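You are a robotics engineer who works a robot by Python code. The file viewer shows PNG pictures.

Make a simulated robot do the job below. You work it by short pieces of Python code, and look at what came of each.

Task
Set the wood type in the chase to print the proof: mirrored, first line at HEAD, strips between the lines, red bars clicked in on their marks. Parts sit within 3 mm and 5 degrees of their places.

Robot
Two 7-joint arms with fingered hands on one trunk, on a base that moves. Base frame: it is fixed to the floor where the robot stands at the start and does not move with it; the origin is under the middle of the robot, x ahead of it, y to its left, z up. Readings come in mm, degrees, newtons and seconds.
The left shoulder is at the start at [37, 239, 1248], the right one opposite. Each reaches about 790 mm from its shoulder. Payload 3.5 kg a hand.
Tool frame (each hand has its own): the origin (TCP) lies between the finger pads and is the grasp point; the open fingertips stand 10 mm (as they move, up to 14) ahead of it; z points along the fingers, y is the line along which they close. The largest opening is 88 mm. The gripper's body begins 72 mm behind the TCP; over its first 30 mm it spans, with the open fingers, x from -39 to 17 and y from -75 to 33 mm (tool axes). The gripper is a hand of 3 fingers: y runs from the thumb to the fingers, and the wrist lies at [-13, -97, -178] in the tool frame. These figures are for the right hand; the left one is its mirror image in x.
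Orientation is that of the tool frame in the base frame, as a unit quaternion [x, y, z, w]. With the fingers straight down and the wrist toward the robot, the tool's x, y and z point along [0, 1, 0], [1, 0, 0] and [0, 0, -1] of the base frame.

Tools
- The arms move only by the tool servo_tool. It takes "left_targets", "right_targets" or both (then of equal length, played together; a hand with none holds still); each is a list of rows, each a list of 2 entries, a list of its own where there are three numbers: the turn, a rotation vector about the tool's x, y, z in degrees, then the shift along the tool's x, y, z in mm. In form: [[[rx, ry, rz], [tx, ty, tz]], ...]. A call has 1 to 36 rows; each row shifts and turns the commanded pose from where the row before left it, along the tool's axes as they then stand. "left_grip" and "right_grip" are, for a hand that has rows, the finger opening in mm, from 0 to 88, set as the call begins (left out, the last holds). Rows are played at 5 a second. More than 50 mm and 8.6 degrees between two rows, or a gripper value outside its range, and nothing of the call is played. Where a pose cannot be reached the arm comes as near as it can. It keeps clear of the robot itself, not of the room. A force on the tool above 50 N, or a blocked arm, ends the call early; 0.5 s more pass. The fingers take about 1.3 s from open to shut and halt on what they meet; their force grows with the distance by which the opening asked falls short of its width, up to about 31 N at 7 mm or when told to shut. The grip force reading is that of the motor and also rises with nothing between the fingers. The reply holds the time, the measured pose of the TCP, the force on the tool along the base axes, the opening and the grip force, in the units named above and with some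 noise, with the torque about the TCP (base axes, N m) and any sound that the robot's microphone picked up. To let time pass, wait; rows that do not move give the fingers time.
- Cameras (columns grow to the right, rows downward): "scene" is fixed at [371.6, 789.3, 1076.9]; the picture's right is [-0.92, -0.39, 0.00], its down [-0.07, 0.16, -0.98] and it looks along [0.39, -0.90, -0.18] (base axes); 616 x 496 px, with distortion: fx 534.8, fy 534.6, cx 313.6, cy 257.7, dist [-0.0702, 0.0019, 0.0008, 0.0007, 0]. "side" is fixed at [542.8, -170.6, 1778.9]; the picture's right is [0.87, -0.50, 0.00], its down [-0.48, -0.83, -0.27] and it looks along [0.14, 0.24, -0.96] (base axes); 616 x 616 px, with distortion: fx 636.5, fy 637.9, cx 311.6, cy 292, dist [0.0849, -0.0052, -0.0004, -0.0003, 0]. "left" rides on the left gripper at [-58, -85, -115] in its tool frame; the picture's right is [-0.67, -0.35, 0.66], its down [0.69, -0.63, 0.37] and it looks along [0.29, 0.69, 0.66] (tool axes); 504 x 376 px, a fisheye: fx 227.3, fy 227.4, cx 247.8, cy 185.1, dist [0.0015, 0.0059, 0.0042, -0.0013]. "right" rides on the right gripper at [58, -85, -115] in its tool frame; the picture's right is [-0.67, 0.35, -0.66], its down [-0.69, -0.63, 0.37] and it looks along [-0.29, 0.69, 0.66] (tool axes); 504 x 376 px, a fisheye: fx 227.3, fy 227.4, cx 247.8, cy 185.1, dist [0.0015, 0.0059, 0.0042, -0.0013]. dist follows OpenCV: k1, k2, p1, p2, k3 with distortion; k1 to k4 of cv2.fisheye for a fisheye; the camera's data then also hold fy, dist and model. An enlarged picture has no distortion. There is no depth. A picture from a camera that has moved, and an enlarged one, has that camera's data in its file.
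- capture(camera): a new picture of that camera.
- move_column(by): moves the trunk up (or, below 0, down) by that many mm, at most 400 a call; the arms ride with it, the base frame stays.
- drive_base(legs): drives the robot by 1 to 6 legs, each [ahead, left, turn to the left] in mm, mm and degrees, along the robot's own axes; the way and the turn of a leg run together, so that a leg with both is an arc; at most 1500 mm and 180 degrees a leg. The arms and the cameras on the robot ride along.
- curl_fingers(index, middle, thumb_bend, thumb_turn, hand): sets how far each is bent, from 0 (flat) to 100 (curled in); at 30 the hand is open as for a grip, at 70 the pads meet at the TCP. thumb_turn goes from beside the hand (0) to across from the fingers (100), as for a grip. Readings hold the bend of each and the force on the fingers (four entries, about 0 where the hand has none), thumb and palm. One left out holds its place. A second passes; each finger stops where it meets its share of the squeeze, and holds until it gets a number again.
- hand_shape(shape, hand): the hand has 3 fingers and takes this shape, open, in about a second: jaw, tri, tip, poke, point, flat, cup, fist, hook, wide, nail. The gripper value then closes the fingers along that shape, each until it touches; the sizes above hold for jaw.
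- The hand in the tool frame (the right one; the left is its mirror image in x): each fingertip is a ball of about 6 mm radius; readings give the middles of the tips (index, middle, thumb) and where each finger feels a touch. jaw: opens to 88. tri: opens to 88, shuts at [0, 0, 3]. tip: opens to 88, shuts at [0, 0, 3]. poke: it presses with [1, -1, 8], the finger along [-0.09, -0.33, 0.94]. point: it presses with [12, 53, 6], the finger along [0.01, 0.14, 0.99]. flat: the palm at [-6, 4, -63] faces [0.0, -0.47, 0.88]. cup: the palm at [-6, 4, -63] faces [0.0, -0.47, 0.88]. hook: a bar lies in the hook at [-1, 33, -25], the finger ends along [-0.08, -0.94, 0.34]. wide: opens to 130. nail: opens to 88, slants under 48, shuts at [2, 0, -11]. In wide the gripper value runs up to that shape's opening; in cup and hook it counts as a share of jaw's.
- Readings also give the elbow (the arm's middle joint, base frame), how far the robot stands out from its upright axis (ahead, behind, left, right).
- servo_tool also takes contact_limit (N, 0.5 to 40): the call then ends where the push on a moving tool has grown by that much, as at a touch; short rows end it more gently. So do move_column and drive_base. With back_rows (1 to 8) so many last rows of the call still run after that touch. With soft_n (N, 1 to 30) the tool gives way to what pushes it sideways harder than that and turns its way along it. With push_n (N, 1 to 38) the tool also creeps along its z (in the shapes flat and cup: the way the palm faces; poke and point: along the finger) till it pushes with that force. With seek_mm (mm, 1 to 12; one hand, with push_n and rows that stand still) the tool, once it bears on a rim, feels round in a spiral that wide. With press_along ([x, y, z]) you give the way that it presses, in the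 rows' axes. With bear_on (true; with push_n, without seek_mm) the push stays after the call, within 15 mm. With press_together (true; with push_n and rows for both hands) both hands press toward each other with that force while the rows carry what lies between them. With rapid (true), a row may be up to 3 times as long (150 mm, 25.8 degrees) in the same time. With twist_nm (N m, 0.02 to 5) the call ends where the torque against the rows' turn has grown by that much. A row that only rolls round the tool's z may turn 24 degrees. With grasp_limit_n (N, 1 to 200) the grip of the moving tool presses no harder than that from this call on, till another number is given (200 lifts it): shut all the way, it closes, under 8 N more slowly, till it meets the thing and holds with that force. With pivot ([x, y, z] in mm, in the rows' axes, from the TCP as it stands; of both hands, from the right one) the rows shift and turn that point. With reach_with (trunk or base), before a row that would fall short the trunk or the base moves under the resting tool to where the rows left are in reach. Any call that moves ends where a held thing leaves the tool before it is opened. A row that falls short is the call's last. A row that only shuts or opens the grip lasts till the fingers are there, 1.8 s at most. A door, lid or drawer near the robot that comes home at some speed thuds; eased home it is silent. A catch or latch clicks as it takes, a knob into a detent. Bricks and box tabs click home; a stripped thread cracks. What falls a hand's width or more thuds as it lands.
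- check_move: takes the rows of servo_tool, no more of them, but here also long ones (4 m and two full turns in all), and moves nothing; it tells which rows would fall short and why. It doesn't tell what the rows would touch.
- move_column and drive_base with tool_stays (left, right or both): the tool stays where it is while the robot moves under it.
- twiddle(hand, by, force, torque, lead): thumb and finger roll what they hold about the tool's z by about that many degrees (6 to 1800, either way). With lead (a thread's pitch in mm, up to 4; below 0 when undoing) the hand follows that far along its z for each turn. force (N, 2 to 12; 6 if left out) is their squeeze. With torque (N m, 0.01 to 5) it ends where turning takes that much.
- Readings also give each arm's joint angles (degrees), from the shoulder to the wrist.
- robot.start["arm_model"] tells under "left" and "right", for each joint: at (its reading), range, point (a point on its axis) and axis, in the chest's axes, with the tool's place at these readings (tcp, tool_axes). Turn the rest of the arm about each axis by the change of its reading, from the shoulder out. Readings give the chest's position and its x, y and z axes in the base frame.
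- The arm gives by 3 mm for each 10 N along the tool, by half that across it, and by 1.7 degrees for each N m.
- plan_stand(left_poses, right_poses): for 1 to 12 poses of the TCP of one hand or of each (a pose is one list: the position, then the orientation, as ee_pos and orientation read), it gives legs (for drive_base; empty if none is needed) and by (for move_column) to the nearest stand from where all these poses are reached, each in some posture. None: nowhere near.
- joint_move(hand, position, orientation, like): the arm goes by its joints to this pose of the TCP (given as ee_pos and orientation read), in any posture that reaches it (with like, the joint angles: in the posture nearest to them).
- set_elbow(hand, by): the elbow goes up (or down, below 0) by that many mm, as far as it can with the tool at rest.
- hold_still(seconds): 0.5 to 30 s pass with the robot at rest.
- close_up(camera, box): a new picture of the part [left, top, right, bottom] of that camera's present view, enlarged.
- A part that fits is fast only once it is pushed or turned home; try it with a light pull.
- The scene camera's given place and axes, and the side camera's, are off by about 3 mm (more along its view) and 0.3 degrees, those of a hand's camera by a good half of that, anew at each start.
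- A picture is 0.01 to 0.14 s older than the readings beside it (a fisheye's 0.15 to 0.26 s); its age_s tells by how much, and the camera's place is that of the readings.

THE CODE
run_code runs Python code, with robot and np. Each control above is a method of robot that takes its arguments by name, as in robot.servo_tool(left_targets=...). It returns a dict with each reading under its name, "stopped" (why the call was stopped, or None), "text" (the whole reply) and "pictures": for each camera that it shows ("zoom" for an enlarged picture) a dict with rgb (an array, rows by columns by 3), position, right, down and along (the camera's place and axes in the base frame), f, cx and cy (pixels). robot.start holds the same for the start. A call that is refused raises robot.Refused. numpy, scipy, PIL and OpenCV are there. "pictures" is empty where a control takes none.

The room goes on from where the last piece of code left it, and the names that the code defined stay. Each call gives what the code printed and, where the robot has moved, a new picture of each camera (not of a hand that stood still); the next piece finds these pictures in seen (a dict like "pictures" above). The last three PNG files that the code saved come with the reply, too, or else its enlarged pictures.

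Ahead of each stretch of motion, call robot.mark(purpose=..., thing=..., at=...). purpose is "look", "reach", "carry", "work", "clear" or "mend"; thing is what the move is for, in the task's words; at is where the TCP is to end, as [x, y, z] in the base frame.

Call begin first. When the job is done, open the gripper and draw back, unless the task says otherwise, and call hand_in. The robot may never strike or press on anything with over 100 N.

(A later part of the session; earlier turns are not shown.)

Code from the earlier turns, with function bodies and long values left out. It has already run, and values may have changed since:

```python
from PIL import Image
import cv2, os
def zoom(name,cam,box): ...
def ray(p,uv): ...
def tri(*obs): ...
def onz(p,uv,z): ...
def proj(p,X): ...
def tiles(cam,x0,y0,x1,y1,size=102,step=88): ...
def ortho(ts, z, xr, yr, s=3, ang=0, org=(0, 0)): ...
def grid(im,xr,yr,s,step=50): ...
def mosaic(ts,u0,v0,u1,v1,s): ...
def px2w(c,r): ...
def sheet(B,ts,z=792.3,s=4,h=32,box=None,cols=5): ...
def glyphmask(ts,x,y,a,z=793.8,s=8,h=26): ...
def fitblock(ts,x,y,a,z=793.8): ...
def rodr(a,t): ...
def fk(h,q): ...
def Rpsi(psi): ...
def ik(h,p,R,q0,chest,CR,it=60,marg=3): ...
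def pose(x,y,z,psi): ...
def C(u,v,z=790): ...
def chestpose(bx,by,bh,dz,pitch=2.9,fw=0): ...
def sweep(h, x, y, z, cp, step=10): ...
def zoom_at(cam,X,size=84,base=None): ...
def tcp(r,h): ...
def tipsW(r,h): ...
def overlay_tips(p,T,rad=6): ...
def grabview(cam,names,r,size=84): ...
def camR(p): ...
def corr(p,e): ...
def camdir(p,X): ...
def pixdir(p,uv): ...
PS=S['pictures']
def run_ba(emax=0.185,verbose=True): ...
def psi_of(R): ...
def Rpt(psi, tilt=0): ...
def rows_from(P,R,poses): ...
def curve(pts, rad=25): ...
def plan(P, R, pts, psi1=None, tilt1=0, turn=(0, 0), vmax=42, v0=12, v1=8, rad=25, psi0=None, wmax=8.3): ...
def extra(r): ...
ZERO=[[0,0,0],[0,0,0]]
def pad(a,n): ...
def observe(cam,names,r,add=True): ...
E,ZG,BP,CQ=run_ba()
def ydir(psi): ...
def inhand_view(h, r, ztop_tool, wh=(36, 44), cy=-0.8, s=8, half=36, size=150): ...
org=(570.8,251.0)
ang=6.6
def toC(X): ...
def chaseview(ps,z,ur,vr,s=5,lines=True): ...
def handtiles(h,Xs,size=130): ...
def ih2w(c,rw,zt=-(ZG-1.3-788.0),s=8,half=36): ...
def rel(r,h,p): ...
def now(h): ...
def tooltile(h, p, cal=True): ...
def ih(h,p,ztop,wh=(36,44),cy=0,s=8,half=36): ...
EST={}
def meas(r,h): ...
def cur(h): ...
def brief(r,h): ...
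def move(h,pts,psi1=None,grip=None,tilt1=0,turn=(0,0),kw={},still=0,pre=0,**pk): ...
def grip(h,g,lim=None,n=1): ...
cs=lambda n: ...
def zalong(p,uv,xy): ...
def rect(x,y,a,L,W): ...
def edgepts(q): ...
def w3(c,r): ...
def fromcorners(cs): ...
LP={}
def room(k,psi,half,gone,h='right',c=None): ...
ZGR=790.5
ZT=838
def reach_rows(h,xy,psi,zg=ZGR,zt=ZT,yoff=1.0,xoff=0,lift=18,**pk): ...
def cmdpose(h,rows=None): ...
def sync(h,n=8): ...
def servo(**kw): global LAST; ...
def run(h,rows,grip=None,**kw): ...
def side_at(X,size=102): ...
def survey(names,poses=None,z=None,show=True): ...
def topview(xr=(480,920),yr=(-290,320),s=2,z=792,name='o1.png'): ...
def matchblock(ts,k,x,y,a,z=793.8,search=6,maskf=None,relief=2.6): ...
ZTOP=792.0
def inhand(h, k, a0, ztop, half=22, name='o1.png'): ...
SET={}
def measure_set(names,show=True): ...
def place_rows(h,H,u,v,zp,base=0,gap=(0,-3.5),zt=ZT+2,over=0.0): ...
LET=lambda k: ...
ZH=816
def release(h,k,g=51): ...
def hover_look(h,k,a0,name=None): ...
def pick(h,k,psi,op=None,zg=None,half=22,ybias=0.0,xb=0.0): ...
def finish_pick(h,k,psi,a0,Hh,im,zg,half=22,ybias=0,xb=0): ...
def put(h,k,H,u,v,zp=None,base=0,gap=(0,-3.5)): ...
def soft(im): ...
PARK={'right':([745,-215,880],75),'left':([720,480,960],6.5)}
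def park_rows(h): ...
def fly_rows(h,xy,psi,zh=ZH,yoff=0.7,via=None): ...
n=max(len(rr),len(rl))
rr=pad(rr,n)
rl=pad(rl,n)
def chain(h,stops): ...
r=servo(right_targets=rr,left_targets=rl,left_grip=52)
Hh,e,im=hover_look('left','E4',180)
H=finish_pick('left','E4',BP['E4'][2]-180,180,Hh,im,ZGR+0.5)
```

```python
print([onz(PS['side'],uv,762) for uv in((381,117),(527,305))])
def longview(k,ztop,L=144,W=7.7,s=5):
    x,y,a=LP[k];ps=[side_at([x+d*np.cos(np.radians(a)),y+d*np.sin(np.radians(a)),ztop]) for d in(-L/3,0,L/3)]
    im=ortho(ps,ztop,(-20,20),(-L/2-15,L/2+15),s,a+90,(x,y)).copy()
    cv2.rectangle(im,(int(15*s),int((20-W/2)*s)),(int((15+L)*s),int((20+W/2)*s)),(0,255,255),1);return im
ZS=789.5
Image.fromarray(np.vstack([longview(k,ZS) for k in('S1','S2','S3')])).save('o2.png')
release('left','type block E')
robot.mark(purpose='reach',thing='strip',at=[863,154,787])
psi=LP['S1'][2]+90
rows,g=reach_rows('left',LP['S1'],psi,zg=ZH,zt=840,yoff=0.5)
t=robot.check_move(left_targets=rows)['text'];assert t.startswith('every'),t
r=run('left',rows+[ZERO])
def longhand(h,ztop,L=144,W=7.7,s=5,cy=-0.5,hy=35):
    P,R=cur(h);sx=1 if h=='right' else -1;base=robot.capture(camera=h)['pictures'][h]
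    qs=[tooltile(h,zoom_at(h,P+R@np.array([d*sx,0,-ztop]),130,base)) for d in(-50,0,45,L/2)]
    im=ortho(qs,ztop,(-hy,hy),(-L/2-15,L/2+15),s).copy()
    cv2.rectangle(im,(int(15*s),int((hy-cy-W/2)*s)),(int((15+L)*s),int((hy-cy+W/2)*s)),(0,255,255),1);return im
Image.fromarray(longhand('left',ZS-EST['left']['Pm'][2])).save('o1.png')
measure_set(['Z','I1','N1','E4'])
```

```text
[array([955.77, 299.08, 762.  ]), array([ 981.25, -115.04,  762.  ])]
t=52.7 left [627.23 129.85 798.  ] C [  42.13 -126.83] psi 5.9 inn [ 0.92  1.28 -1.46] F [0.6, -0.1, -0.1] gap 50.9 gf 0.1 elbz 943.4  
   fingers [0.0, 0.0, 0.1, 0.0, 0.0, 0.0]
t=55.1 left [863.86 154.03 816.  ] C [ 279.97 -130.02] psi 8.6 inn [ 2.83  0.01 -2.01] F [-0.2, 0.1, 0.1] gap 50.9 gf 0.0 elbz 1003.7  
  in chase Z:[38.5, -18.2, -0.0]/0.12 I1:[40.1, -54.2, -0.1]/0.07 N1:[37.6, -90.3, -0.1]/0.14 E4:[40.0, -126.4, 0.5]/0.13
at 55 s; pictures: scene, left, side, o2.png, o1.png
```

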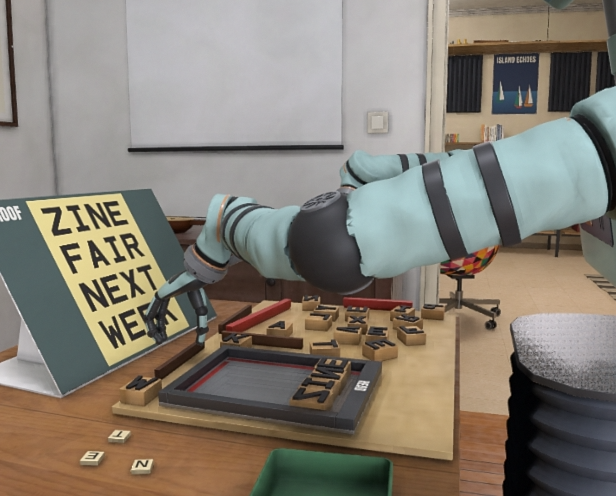

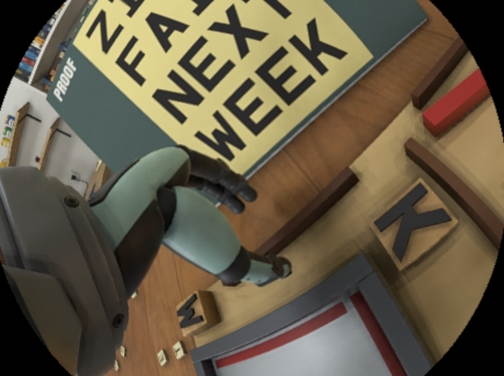

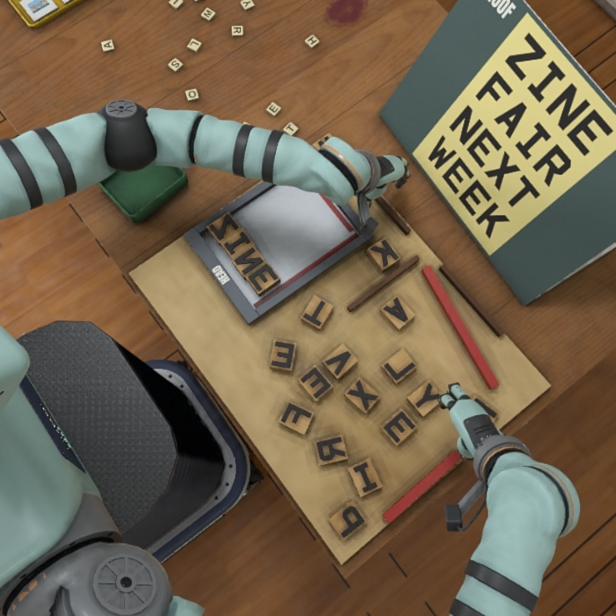

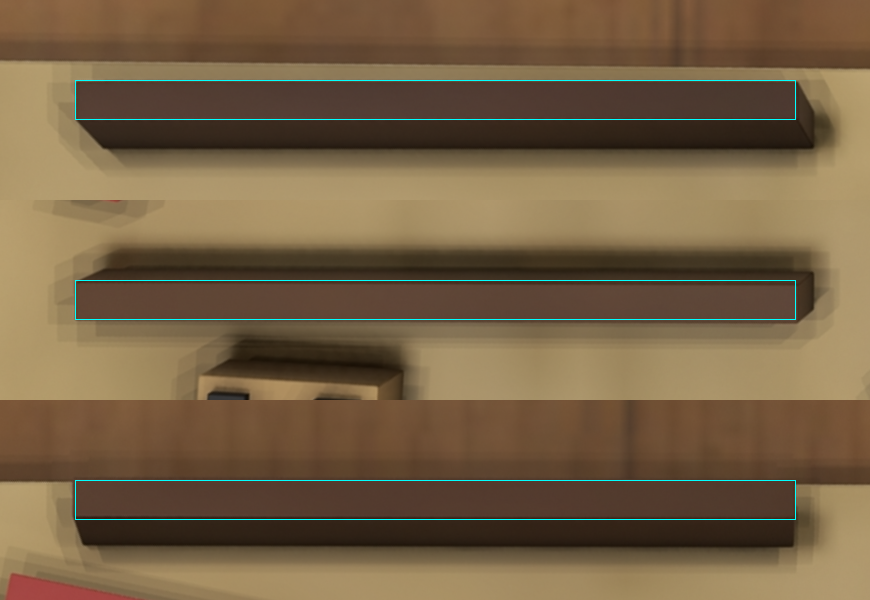

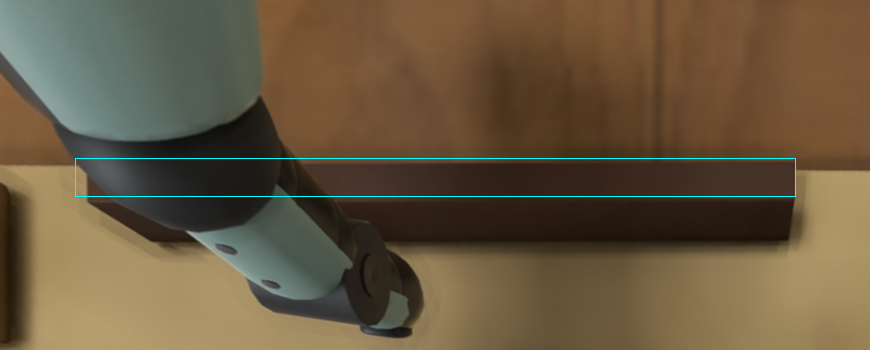

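```python
P,R=cur('left');ZGS=788.5
r=move('left',[np.r_[P[:2],ZGS]],None,grip=24,vmax=16,v1=5)
r=grip('left',0,8)
print(r['left_fingertips'],r.get('left_touch'),EST['left']['Pm'])
P,R=cur('left')
Image.fromarray(longhand('left',ZS-EST['left']['Pm'][2])).save('o1.png')
Image.fromarray(zoom_at('scene',P,104)['rgb']).save('o2.png')
```

```text
t=56.2 left [863.86 154.03 788.5 ] C [ 279.97 -130.02] psi 8.6 inn [ 2.02  0.14 -1.59] F [0.4, 0.3, -0.3] gap 25.7 gf 6.1 elbz 993.5  
t=58.0 left [863.86 154.03 788.5 ] C [ 279.97 -130.02] psi 8.6 inn [ 2.03  0.25 -1.54] F [0.5, -0.8, 0.3] gap 4.6 gf 7.9 elbz 993.5  
   fingers [4.8, 3.3, 0.1, 0.1, 8.1, 0.0]
[[-6.0, 7.2, 3.0], [10.4, 6.9, 2.8], [-1.2, -8.4, 1.8]] [[-5.5, 2.8, 2.9], [10.0, 3.2, 3.1], [-0.7, -5.3, 1.9]] [865.89 154.27 786.96]
at 58 s; pictures: scene, left, side, o1.png, o2.png
```

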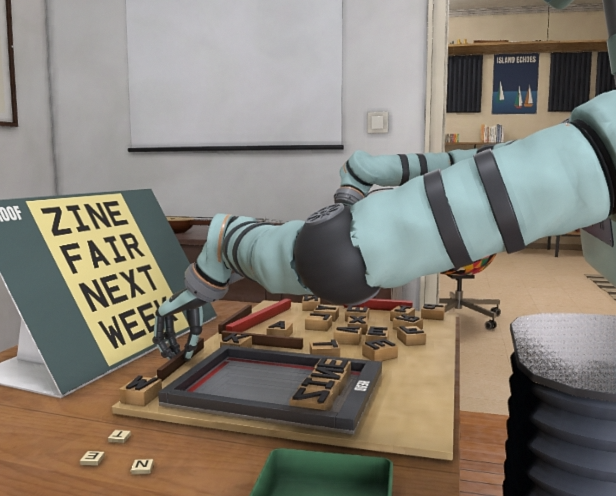

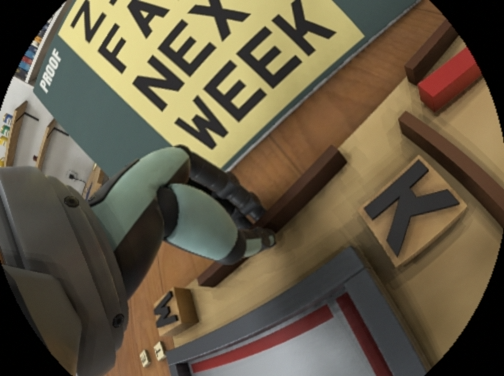

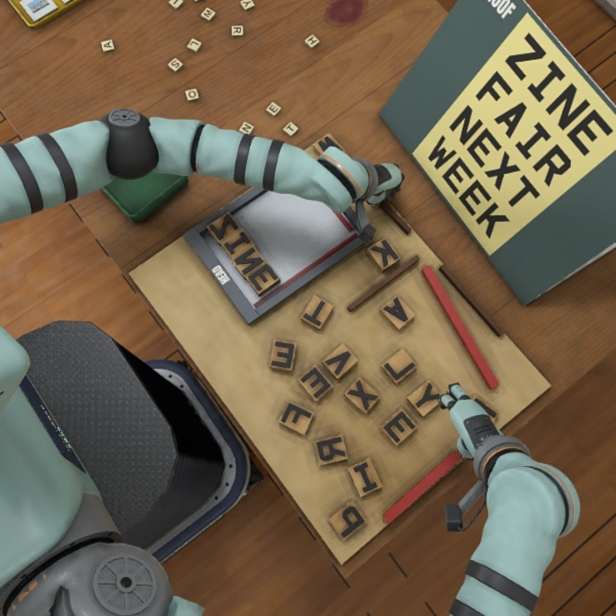

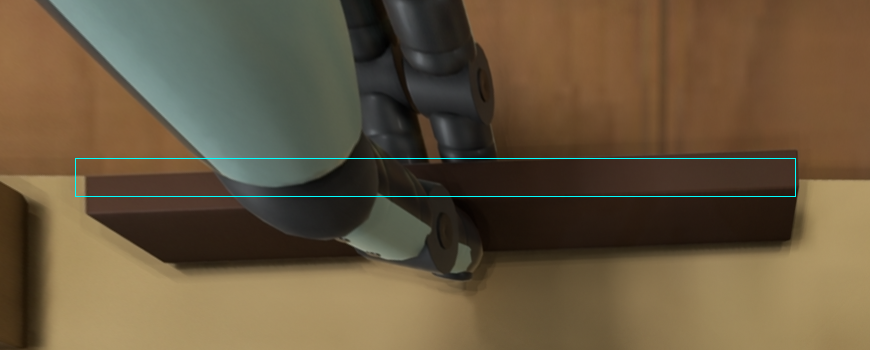

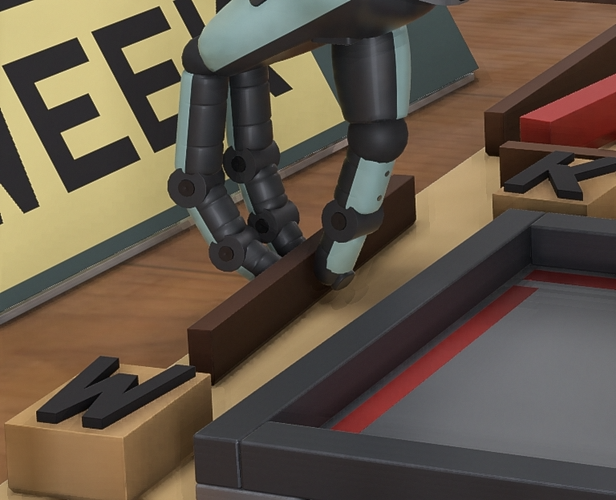

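```python
H=np.array([-0.6,-0.7,2.1])
robot.mark(purpose='carry',thing='strip',at=C(85,-73,795).round().tolist())
rows,c=place_rows('left',H,85,-73.3,ZGS+7,gap=(0,-5),zt=836)
t=robot.check_move(left_targets=rows)['text'];assert t.startswith('every'),t
r=run('left',rows+[ZERO]*2);print(r['left_mean force'],EST['left']['Pm'])
Image.fromarray(longhand('left',2.5)).save('o1.png')
def chase_side(z=798,name='o2.png',s=4,ur=(-25,235),vr=(-178,18)):
    ps=[side_at(C(u,v,z)) for u in(20,108,196) for v in(-35,-125)]
    im=ortho(ps,z,ur,vr,s,ang,org).copy()
    cv2.rectangle(im,(int((vr[1]-0)*s),int((ur[1]-216.7)*s)),(int((vr[1]+160.7)*s),int(ur[1]*s)),(0,255,255),1)
    Image.fromarray(grid(im,ur,vr,s,10)).save(name);return ps
chase_side(795.5)
Image.fromarray(zoom_at('scene',c,130)['rgb']).save('o3.png')
```

```text
t=61.2 left [664.2 188.7 795.5] C [ 85.63 -72.62] psi 4.5 inn [1.86 0.43 0.13] F [-0.3, -0.3, -0.4] gap 4.5 gf 8.2 elbz 954.4  
[-0.3, -0.26, 0.28] [666.07 189.13 795.63]
at 61 s; pictures: scene, left, side, o1.png, o2.png, o3.png
```

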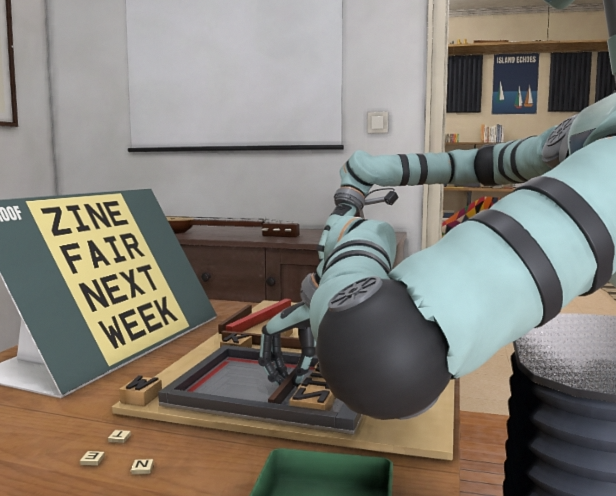

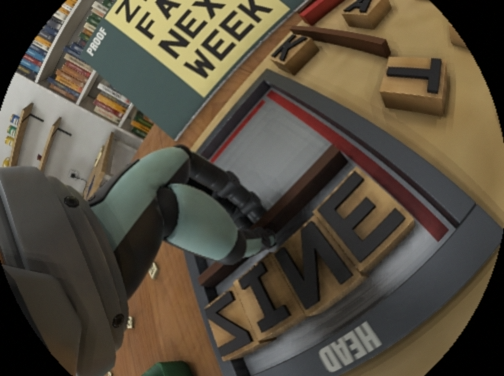

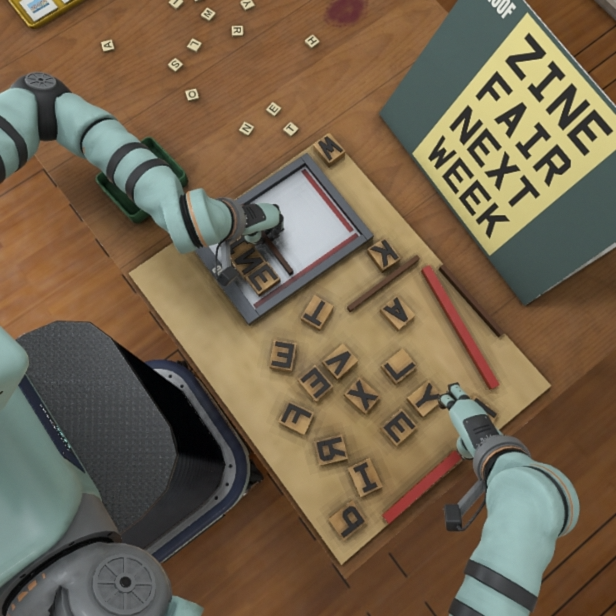

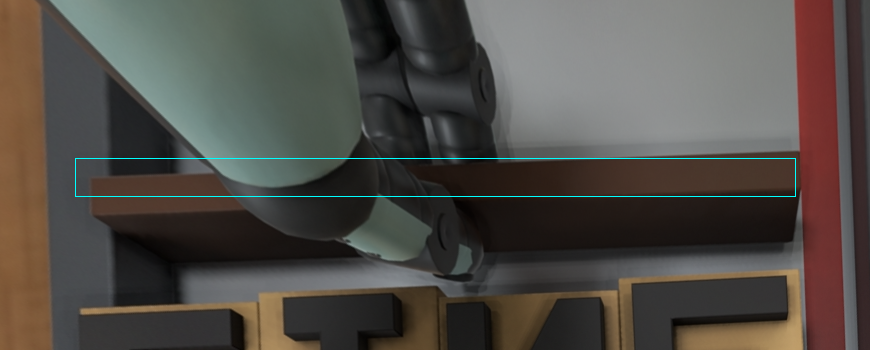

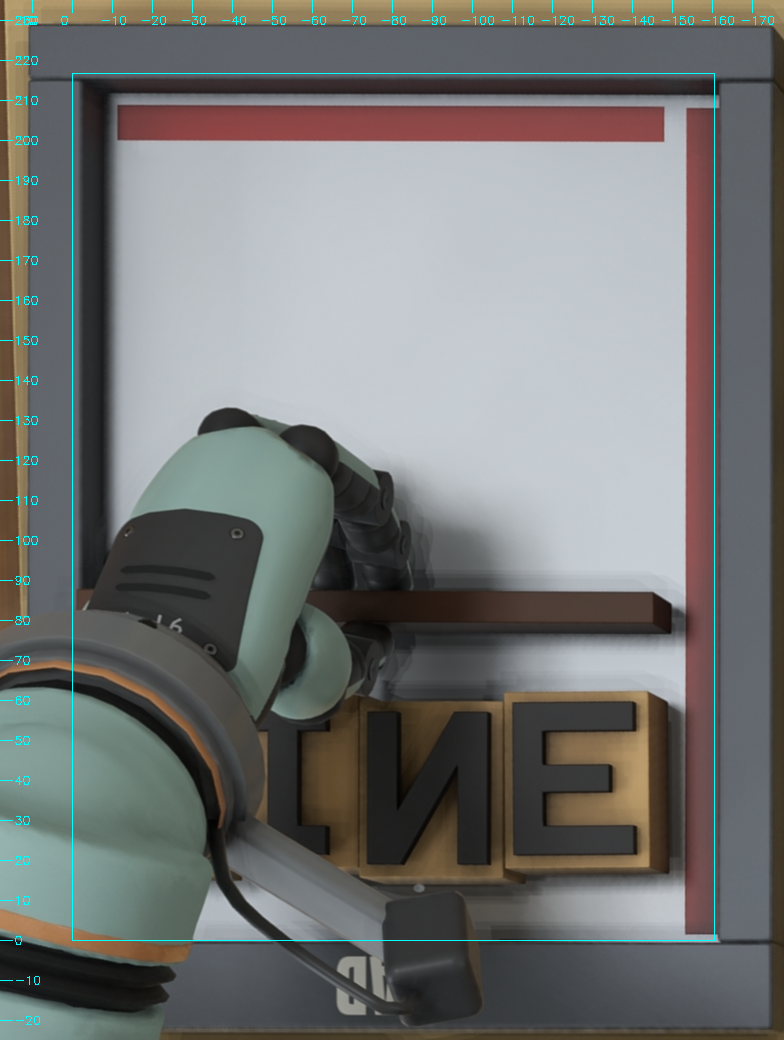

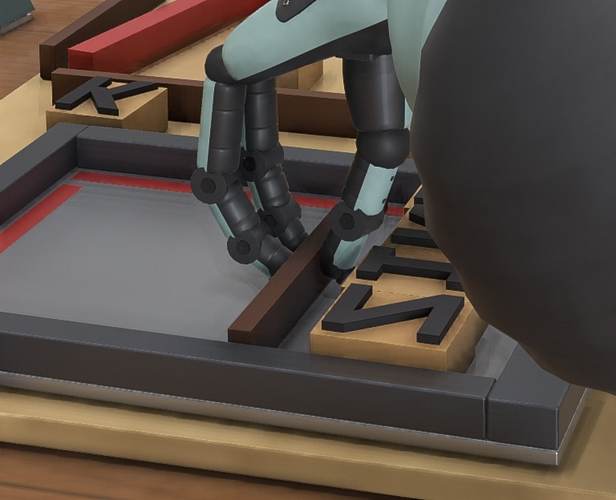

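```python
P,R=cur('left')
r=move('left',[P+[0,0.4,-1.8]],None,still=1);print(r['left_ft_force'])
release('left','strip',13)
P,R=cur('left')
robot.mark(purpose='clear',thing='strip',at=(P+[0,0,24]).round().tolist())
r=move('left',[P+[0,0,25]],None,v1=12)
# tilt sign check
TILT=17
for tl in(TILT,-TILT):print(tl,(Rpt(ang,tl)@np.array([0,-40,3.]))[2]-(Rpt(ang,tl)@np.array([0,40,3.]))[2])
Image.fromarray(zoom_at('scene',c,130)['rgb']).save('o3.png')
```

```text
t=61.8 left [664.2 189.1 793.7] C [ 85.67 -72.23] psi 4.5 inn [ 1.24 -0.49  0.44] F [-0.4, -2.0, 1.6] gap 4.6 gf 7.5 elbz 957.2  
[-0.4, -2.0, 1.6]
t=63.0 left [664.2 189.1 793.7] C [ 85.67 -72.23] psi 4.5 inn [ 1.17  0.65 -1.82] F [0.6, 0.6, -0.3] gap 12.4 gf 0.0 elbz 954.5  
   fingers [0.0, 0.1, 0.0, 0.1, 0.1, 0.1]
t=63.8 left [664.2 189.1 818.7] C [ 85.67 -72.23] psi 4.5 inn [ 0.69 -0.02 -0.25] F [-0.2, -0.1, 0.2] gap 13.5 gf 0.1 elbz 965.9  
17 23.38973637781894
-17 -23.38973637781894
at 64 s; pictures: scene, left, side, o3.png
```

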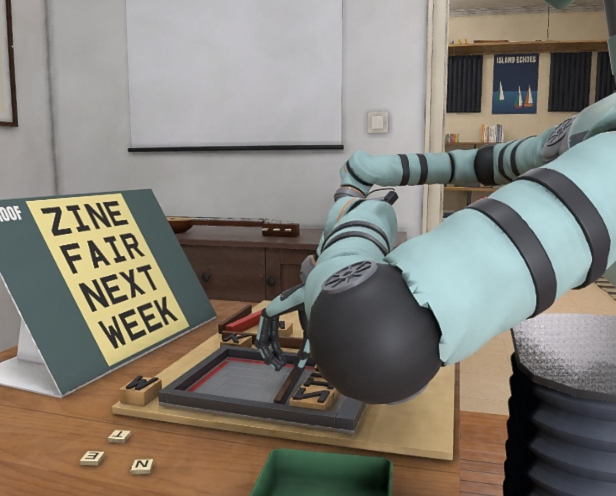

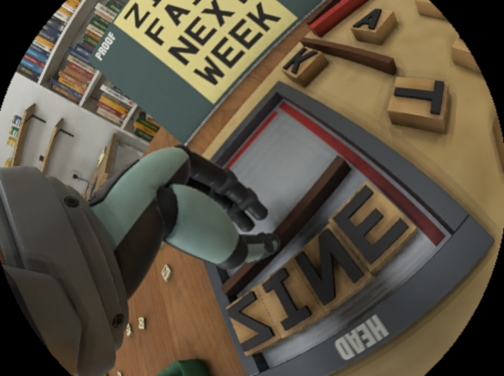

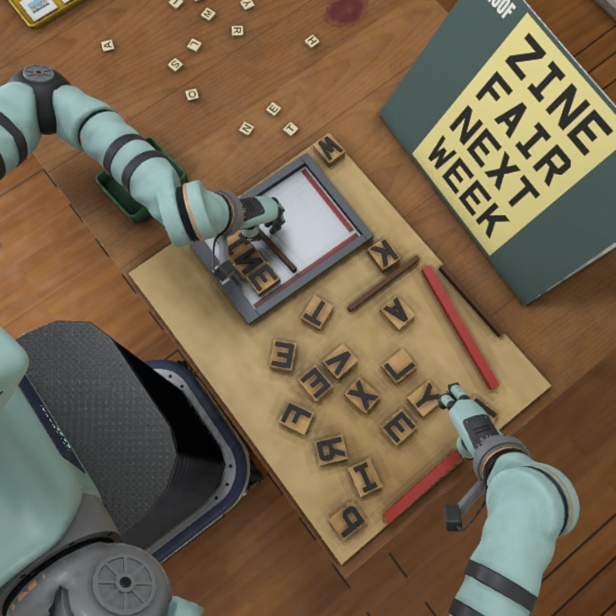

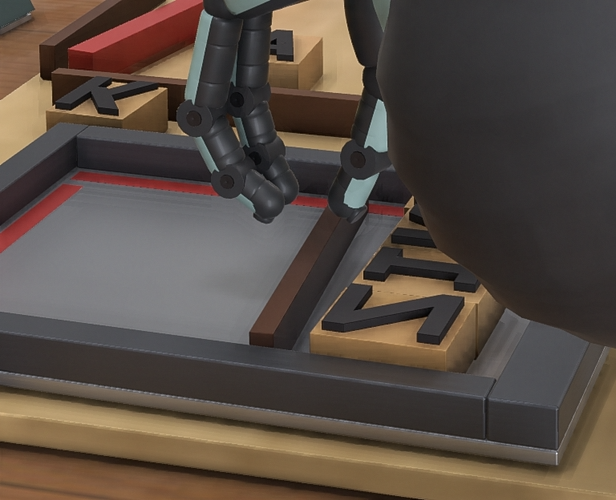

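```python
def tip_pose(h,u,v,z,tilt=TILT,ty=41.5,psi=None):
    Q=Rpt(ang if psi is None else psi,tilt);sx=1 if h=='right' else -1
    return C(u,v,z)-Q@np.array([-2.3*sx,ty,3.3]),Q
def push_line(h,uback,uend,zf=788.3,v=-72.5,lim=4):
    a,Q=tip_pose(h,uback+11,v,zf+20);b,_=tip_pose(h,uback+11,v,zf);c,_=tip_pose(h,uend,v,zf)
    robot.mark(purpose='reach',thing='strip',at=b.round().tolist())
    P,R=cur(h);poses=plan(P,R,[a,b],ang,TILT,turn=(0,14),vmax=12,v0=6,v1=5,rad=8)
    rows=rows_from(P,R,poses);t=robot.check_move(**{h+'_targets':rows})['text'];assert t.startswith('every'),t
    r=run(h,rows,grip=72);print(r[h+'_fingertips'],toC(tipsW(r,h)[:2].mean(0)),tipsW(r,h)[:,2])
    Image.fromarray(zoom_at('scene',b,130)['rgb']).save('o3.png')
    return c
c=push_line('left',88,52)
```

```text
t=65.0 left [639.28 183.62 803.59] C [ 60.28 -74.8 ] psi 6.6 inn [ 1.09  0.42 -0.79] F [-0.6, 1.1, -0.1] gap 72.8 gf 0.1 elbz 975.6  
[[-5.3, 42.1, 4.0], [8.6, 42.2, 2.6], [0.2, -43.3, 2.7]] [100.5  -72.65] [786.62 788.07 812.87]
at 65 s; pictures: scene, left, side, o3.png
```

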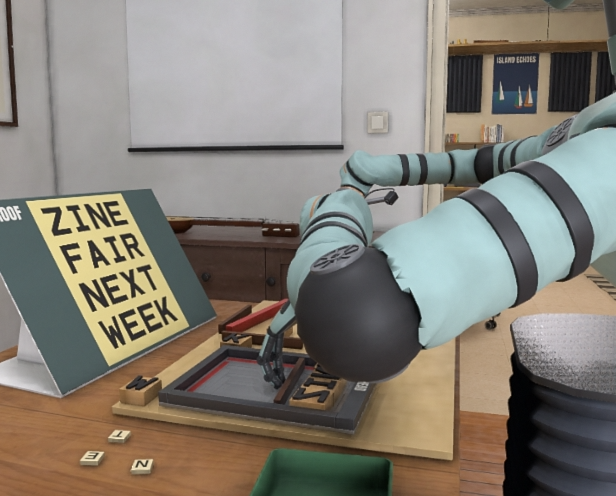

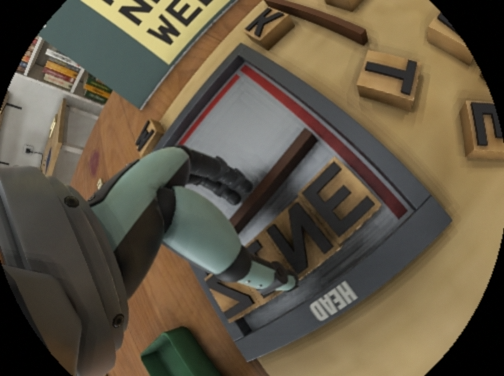

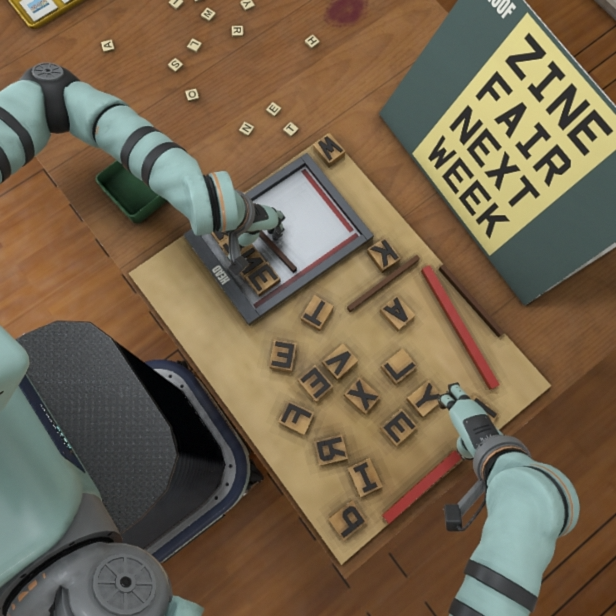

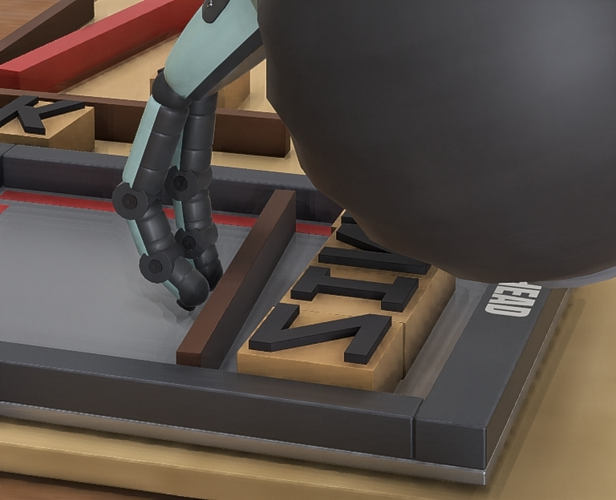

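```python
def do_push(h,c,lim=4.5,thing='strip and line'):
    robot.mark(purpose='work',thing=thing,at=c.round().tolist())
    P,R=cur(h);n=int(np.ceil(np.linalg.norm(c-P)/4.5))
    rows=rows_from(P,R,[(P+(c-P)*(i+1)/n,R) for i in range(n)])
    r=run(h,rows,contact_limit=lim);print(toC(tipsW(r,h)[:2].mean(0)),r[h+'_finger forces'],r[h+'_fingertips'])
    return r
r=do_push('left',c)
Image.fromarray(zoom_at('scene',C(50,-60),130)['rgb']).save('o3.png')
ps=handtiles('left',[C(u,v,798) for u in(0,50) for v in(-10,-70,-140)],150)
Image.fromarray(chaseview(ps,798,(-25,110),(-175,20),5)).save('o1.png')
```

```text
sync left [-2.47 -0.56  0.73] [ 0.42 -0.45 -0.07] rms 0.25
t=68.0 left [595.33 178.97 803.38] C [ 16.09 -74.37] psi 6.8 inn [ 2.47  0.56 -0.73] F [5.3, 0.2, 1.6] gap 73.9 gf 0.1 elbz 975.4 STOP stopped in row 11 (left hand): the force on the tool changed by as much as was asked; the commanded pose now lies on the row's line, as far along as the tool got 
[ 58.77 -72.81] [2.4, 2.2, 0.0, 0.0, 0.0, 0.0] [[-5.2, 42.7, 3.0], [8.7, 43.6, 2.1], [0.2, -43.3, 2.7]]
at 68 s; pictures: scene, left, side, o3.png, o1.png
```

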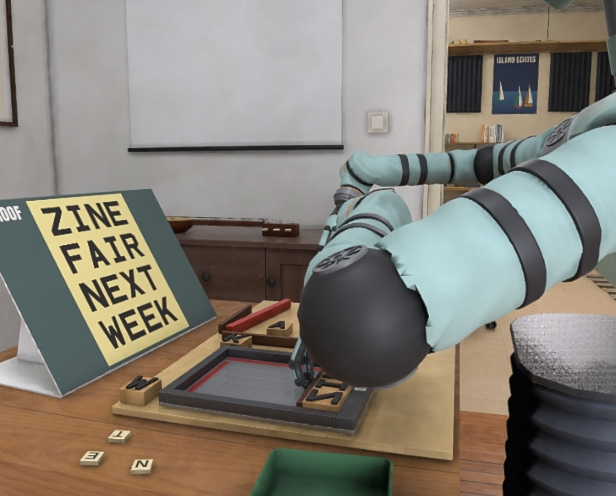

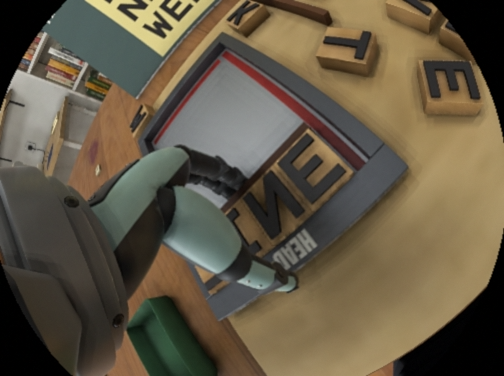

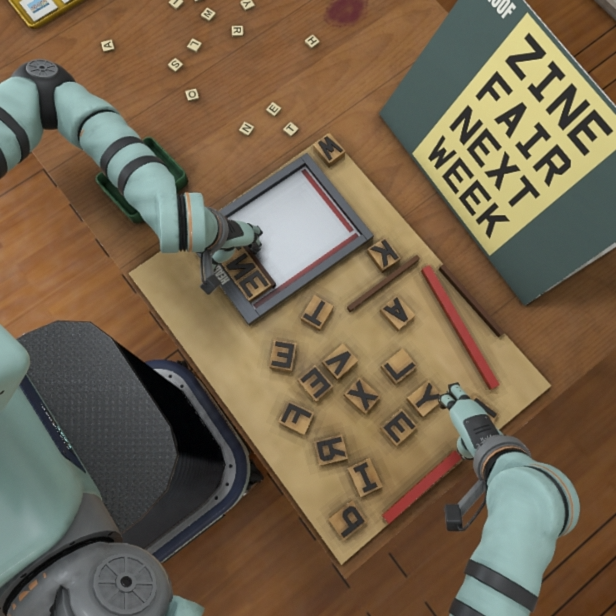

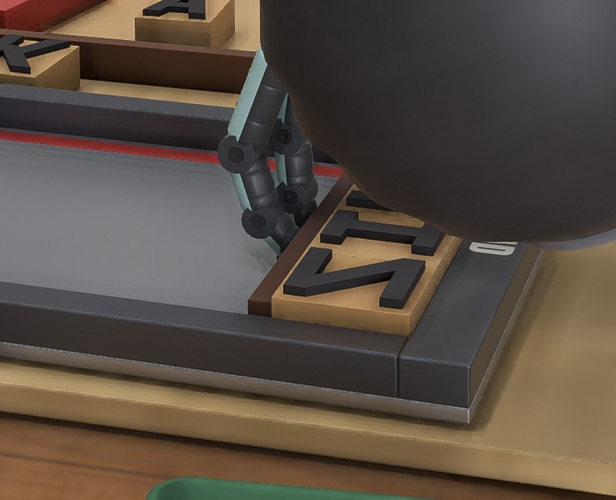

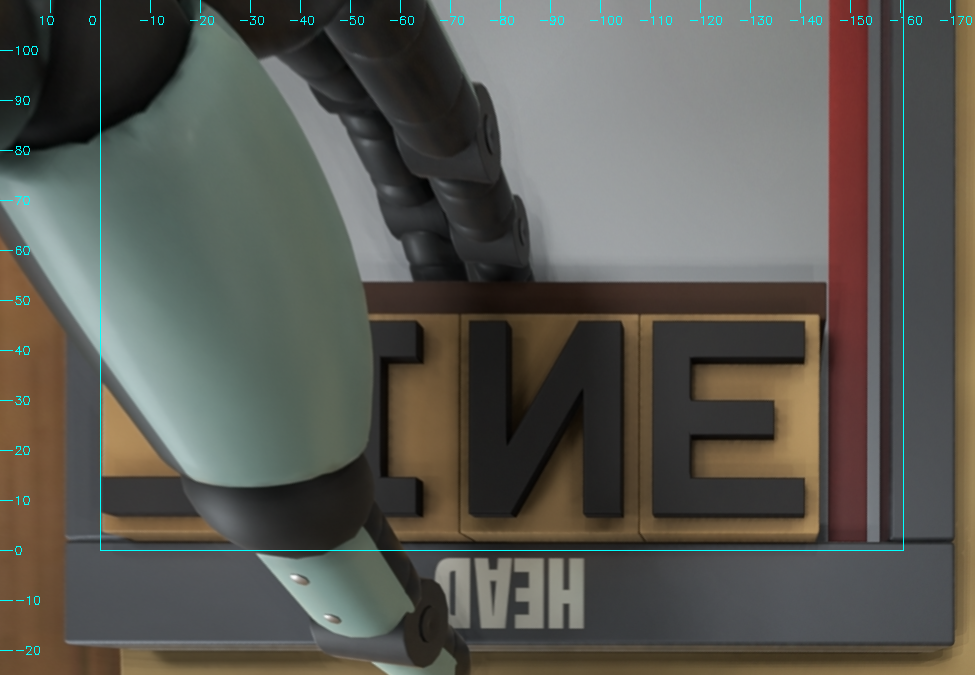

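```python
for k,j in(('Z',0),('I1',1),('N1',2),('E4',3)):SET[k]=np.array([22,-18.2-36*j,0.])
def reach_rows(h,xy,psi,zg=ZGR,zt=ZT,yoff=1.0,xoff=0,lift=18,back=0,**pk):
    P,R=cur(h);y=ydir(psi);x=np.array([-y[1],y[0],0]);g=np.r_[xy[:2],zg]+yoff*y-xoff*x
    b=back*ydir(ang) if np.isscalar(back) else np.array(back,float)
    pts=([P+b+[0,0,2]] if np.any(b) else [])+[[P[0]+b[0],P[1]+b[1],max(zt,P[2])],[g[0],g[1],zt],g]
    return rows_from(P,R,plan(P,R,pts,psi,turn=(lift+np.linalg.norm(b),min(22,zt-zg)),**pk)),g
def pick(h,k,psi,op=None,zg=None,half=22,ybias=0.0,xb=0.0,back=0,late=None,go=True):
    zg=zg or ZGR
    o,e=survey([k])[k]
    if e<0.2:
        d=o-BP[k];BP[k]=o;psi+=d[2]
    a0=round((BP[k][2]-psi)/90)*90
    robot.mark(purpose='reach',thing='type block '+LET(k),at=[*BP[k][:2].round().tolist(),round(zg)])
    rows,g=reach_rows(h,BP[k],psi,zg=ZH,zt=840,yoff=0.7+ybias,xoff=xb,back=back)
    t=robot.check_move(**{h+'_targets':rows})['text']
    assert t.startswith('every row'),t
    r=run(h,rows+[ZERO],grip=op);assert not r['stopped']
    Hh,e,im=hover_look(h,k,a0);Image.fromarray(im).save('o1.png')
    global HOV;HOV=(h,k,psi,a0,Hh,im,zg,half,ybias,xb,late)
    assert e<0.24 and abs(Hh[0]+ybias)<5 and abs(Hh[1]-xb)<5 and abs(Hh[2])<6,'look first'
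    if go:return finish_pick(*HOV)
def finish_pick(h,k,psi,a0,Hh,im,zg,half=22,ybias=0,xb=0,late=None):
    P,R=cur(h);y=ydir(psi);x=np.array([-y[1],y[0],0])
    g=np.r_[P[:2],zg]+0.7*((Hh[0]+0.7+ybias)*y+(Hh[1]-xb)*x)
    r=move(h,[g+[0,0,14],g],psi+0.5*Hh[2],grip=late,vmax=20 if late is None else 9,v0=12 if late is None else 5,v1=5,rad=5);assert not r['stopped']
    r=grip(h,2*half-8,10)
    H,e,im2=inhand(h,k,a0,ZTOP-EST[h]['Pm'][2],half,name=None);Image.fromarray(np.hstack([im,im2])).save('o1.png')
    assert r[h+'_grasp_force']>6 and e<0.25
    return H
H=pick('left','F',BP['F'][2]-180,zg=ZGR+0.5,back=4,late=51)
chase_side(795.5,'o3.png')
put('left','F',H,93.5,-18.2,zp=ZGR+7.3)
```

```text
survey F:[0.0, 0.1, 0.1]/0.08
t=70.7 left [563.84 -88.66 816.  ] C [ -45.96 -336.61] psi -55.8 inn [-1.22  1.32  0.61] F [0.1, 0.4, -0.7] gap 73.0 gf 0.1 elbz 937.0  
  hover F [ 0.52  1.93 -0.39] 0.13
t=71.9 left [565.44 -88.61 791.  ] C [ -44.36 -336.74] psi -56.0 inn [-0.19 -1.53  0.53] F [0.8, 1.0, 0.6] gap 55.7 gf 2.2 elbz 923.9  
t=73.1 left [565.44 -88.61 791.  ] C [ -44.36 -336.74] psi -56.0 inn [-0.03 -1.44  0.59] F [-0.2, 0.3, 0.6] gap 38.7 gf 9.9 elbz 923.6  
   fingers [6.4, 3.0, 0.1, 0.1, 9.4, 0.1]
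  inhand F [-1.45  1.78 -0.62] 0.08
t=76.6 left [667.43 242.08 797.8 ] C [ 94.97 -19.96] psi 7.2 inn [ 0.45 -0.12  0.72] F [-0.6, -1.6, 0.0] gap 38.4 gf 9.4 elbz 943.0  
  mean F [-0.25, -1.8, 0.37]
at 77 s; pictures: scene, left, side, o1.png, o3.png, o2.png
```

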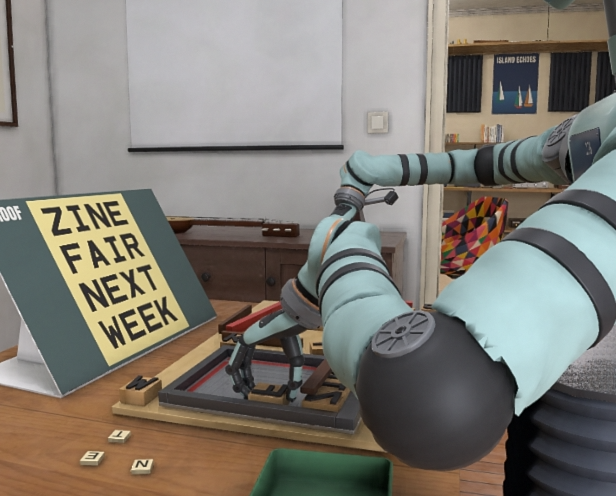

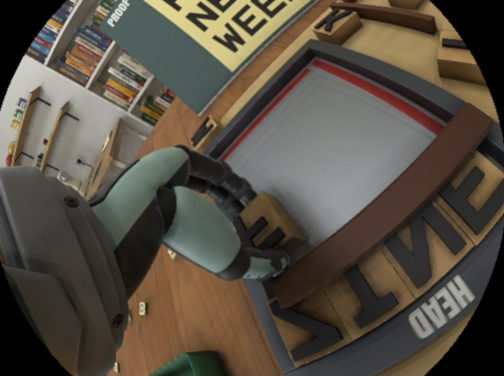

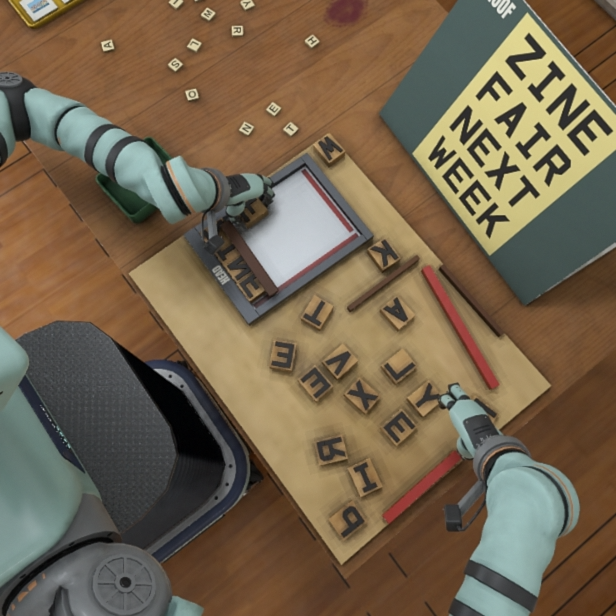

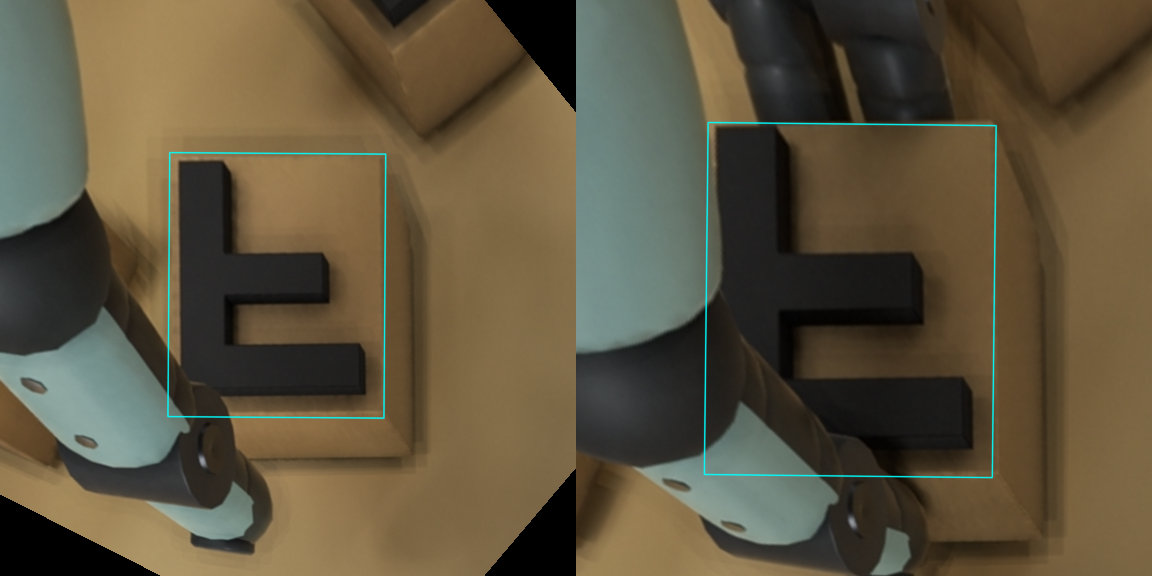

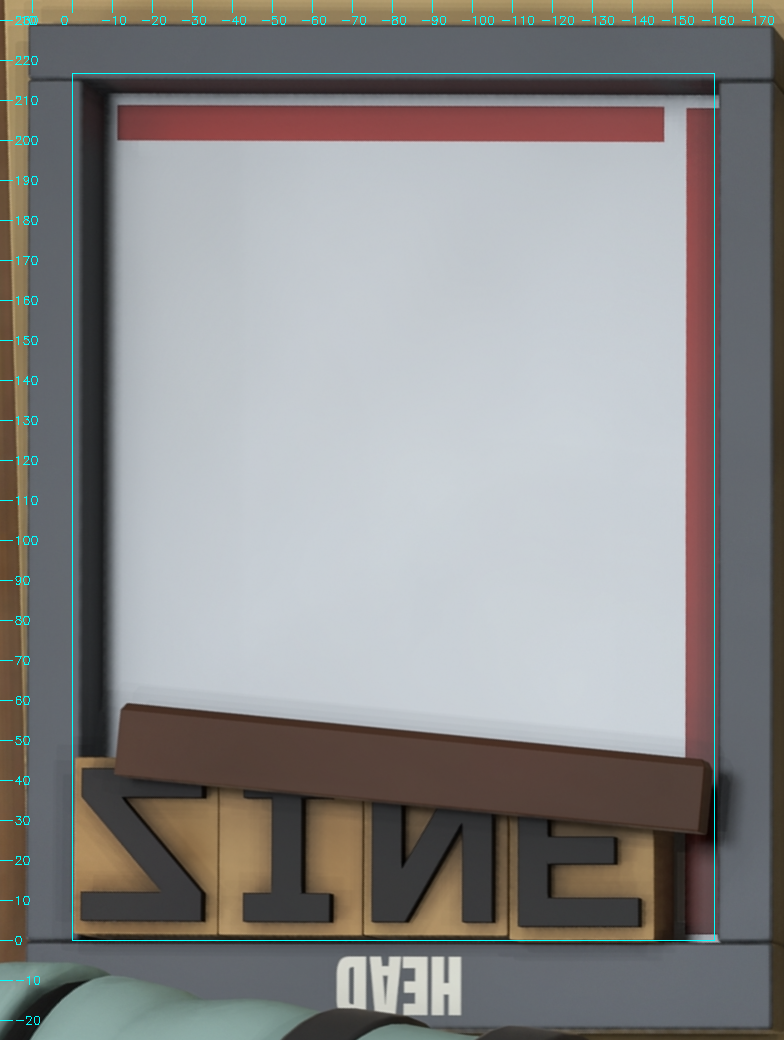

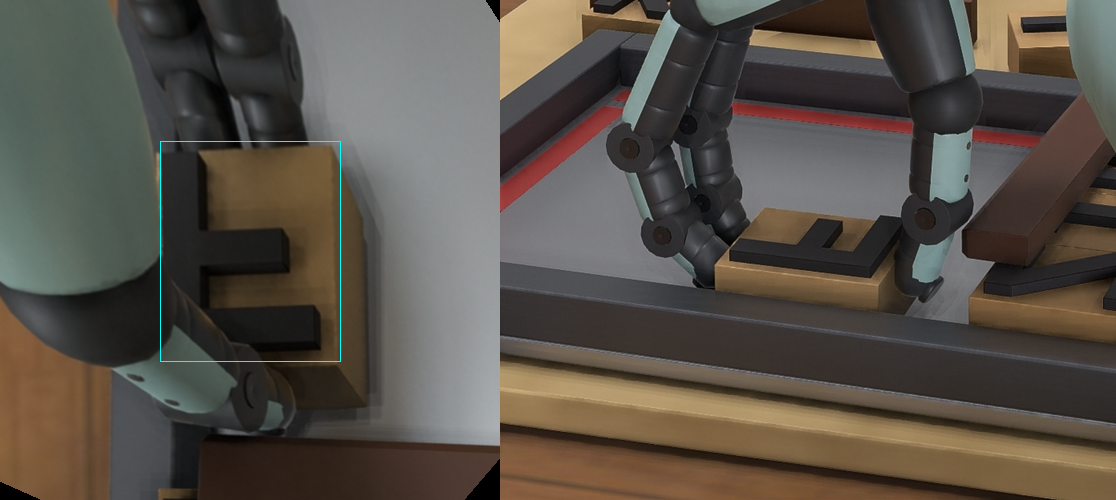

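```python
robot.mark(purpose='mend',thing='type block F',at=C(113,-20,798).round().tolist())
P,R=cur('left');e1=ydir(ang);e2=ydir(ang+90)
r=move('left',[P+4*e1-1*e2+[0,0,1],P+15*e1-1*e2+[0,0,1],P+18.5*e1],None,vmax=10,v0=5,v1=4,rad=3,still=1)
r=grip('left',50);SET['F']=np.array([112,-18.2,0.])
ps=[side_at(C(45,v,808)) for v in(-20,-80,-140)]
im=grid(ortho(ps,808.6,(10,80),(-170,10),6,ang,org),(10,80),(-170,10),6,10)
ps=handtiles('left',[C(45,v,805) for v in(-10,-50,-100,-150)],130)
im2=grid(ortho(ps,808.6,(10,80),(-170,10),6,ang,org),(10,80),(-170,10),6,10)
Image.fromarray(np.vstack([im,im2])).save('o1.png')
pa=zoom_at('scene',C(50,-30,800),102);Image.fromarray(pa['rgb']).save('o2.png')
```

```text
t=77.7 left [685.81 244.21 797.8 ] C [113.47 -19.96] psi 7.2 inn [-0.3  -0.55 -0.19] F [-0.8, -1.7, 0.2] gap 38.4 gf 10.0 elbz 948.1  
t=78.9 left [685.81 244.21 797.8 ] C [113.47 -19.96] psi 7.2 inn [ 0.88  0.75 -0.43] F [0.7, 0.0, -0.5] gap 49.8 gf 0.2 elbz 948.1  
   fingers [0.1, 0.0, 0.1, 0.0, 0.0, 0.0]
at 79 s; pictures: scene, left, side, o1.png, o2.png
```

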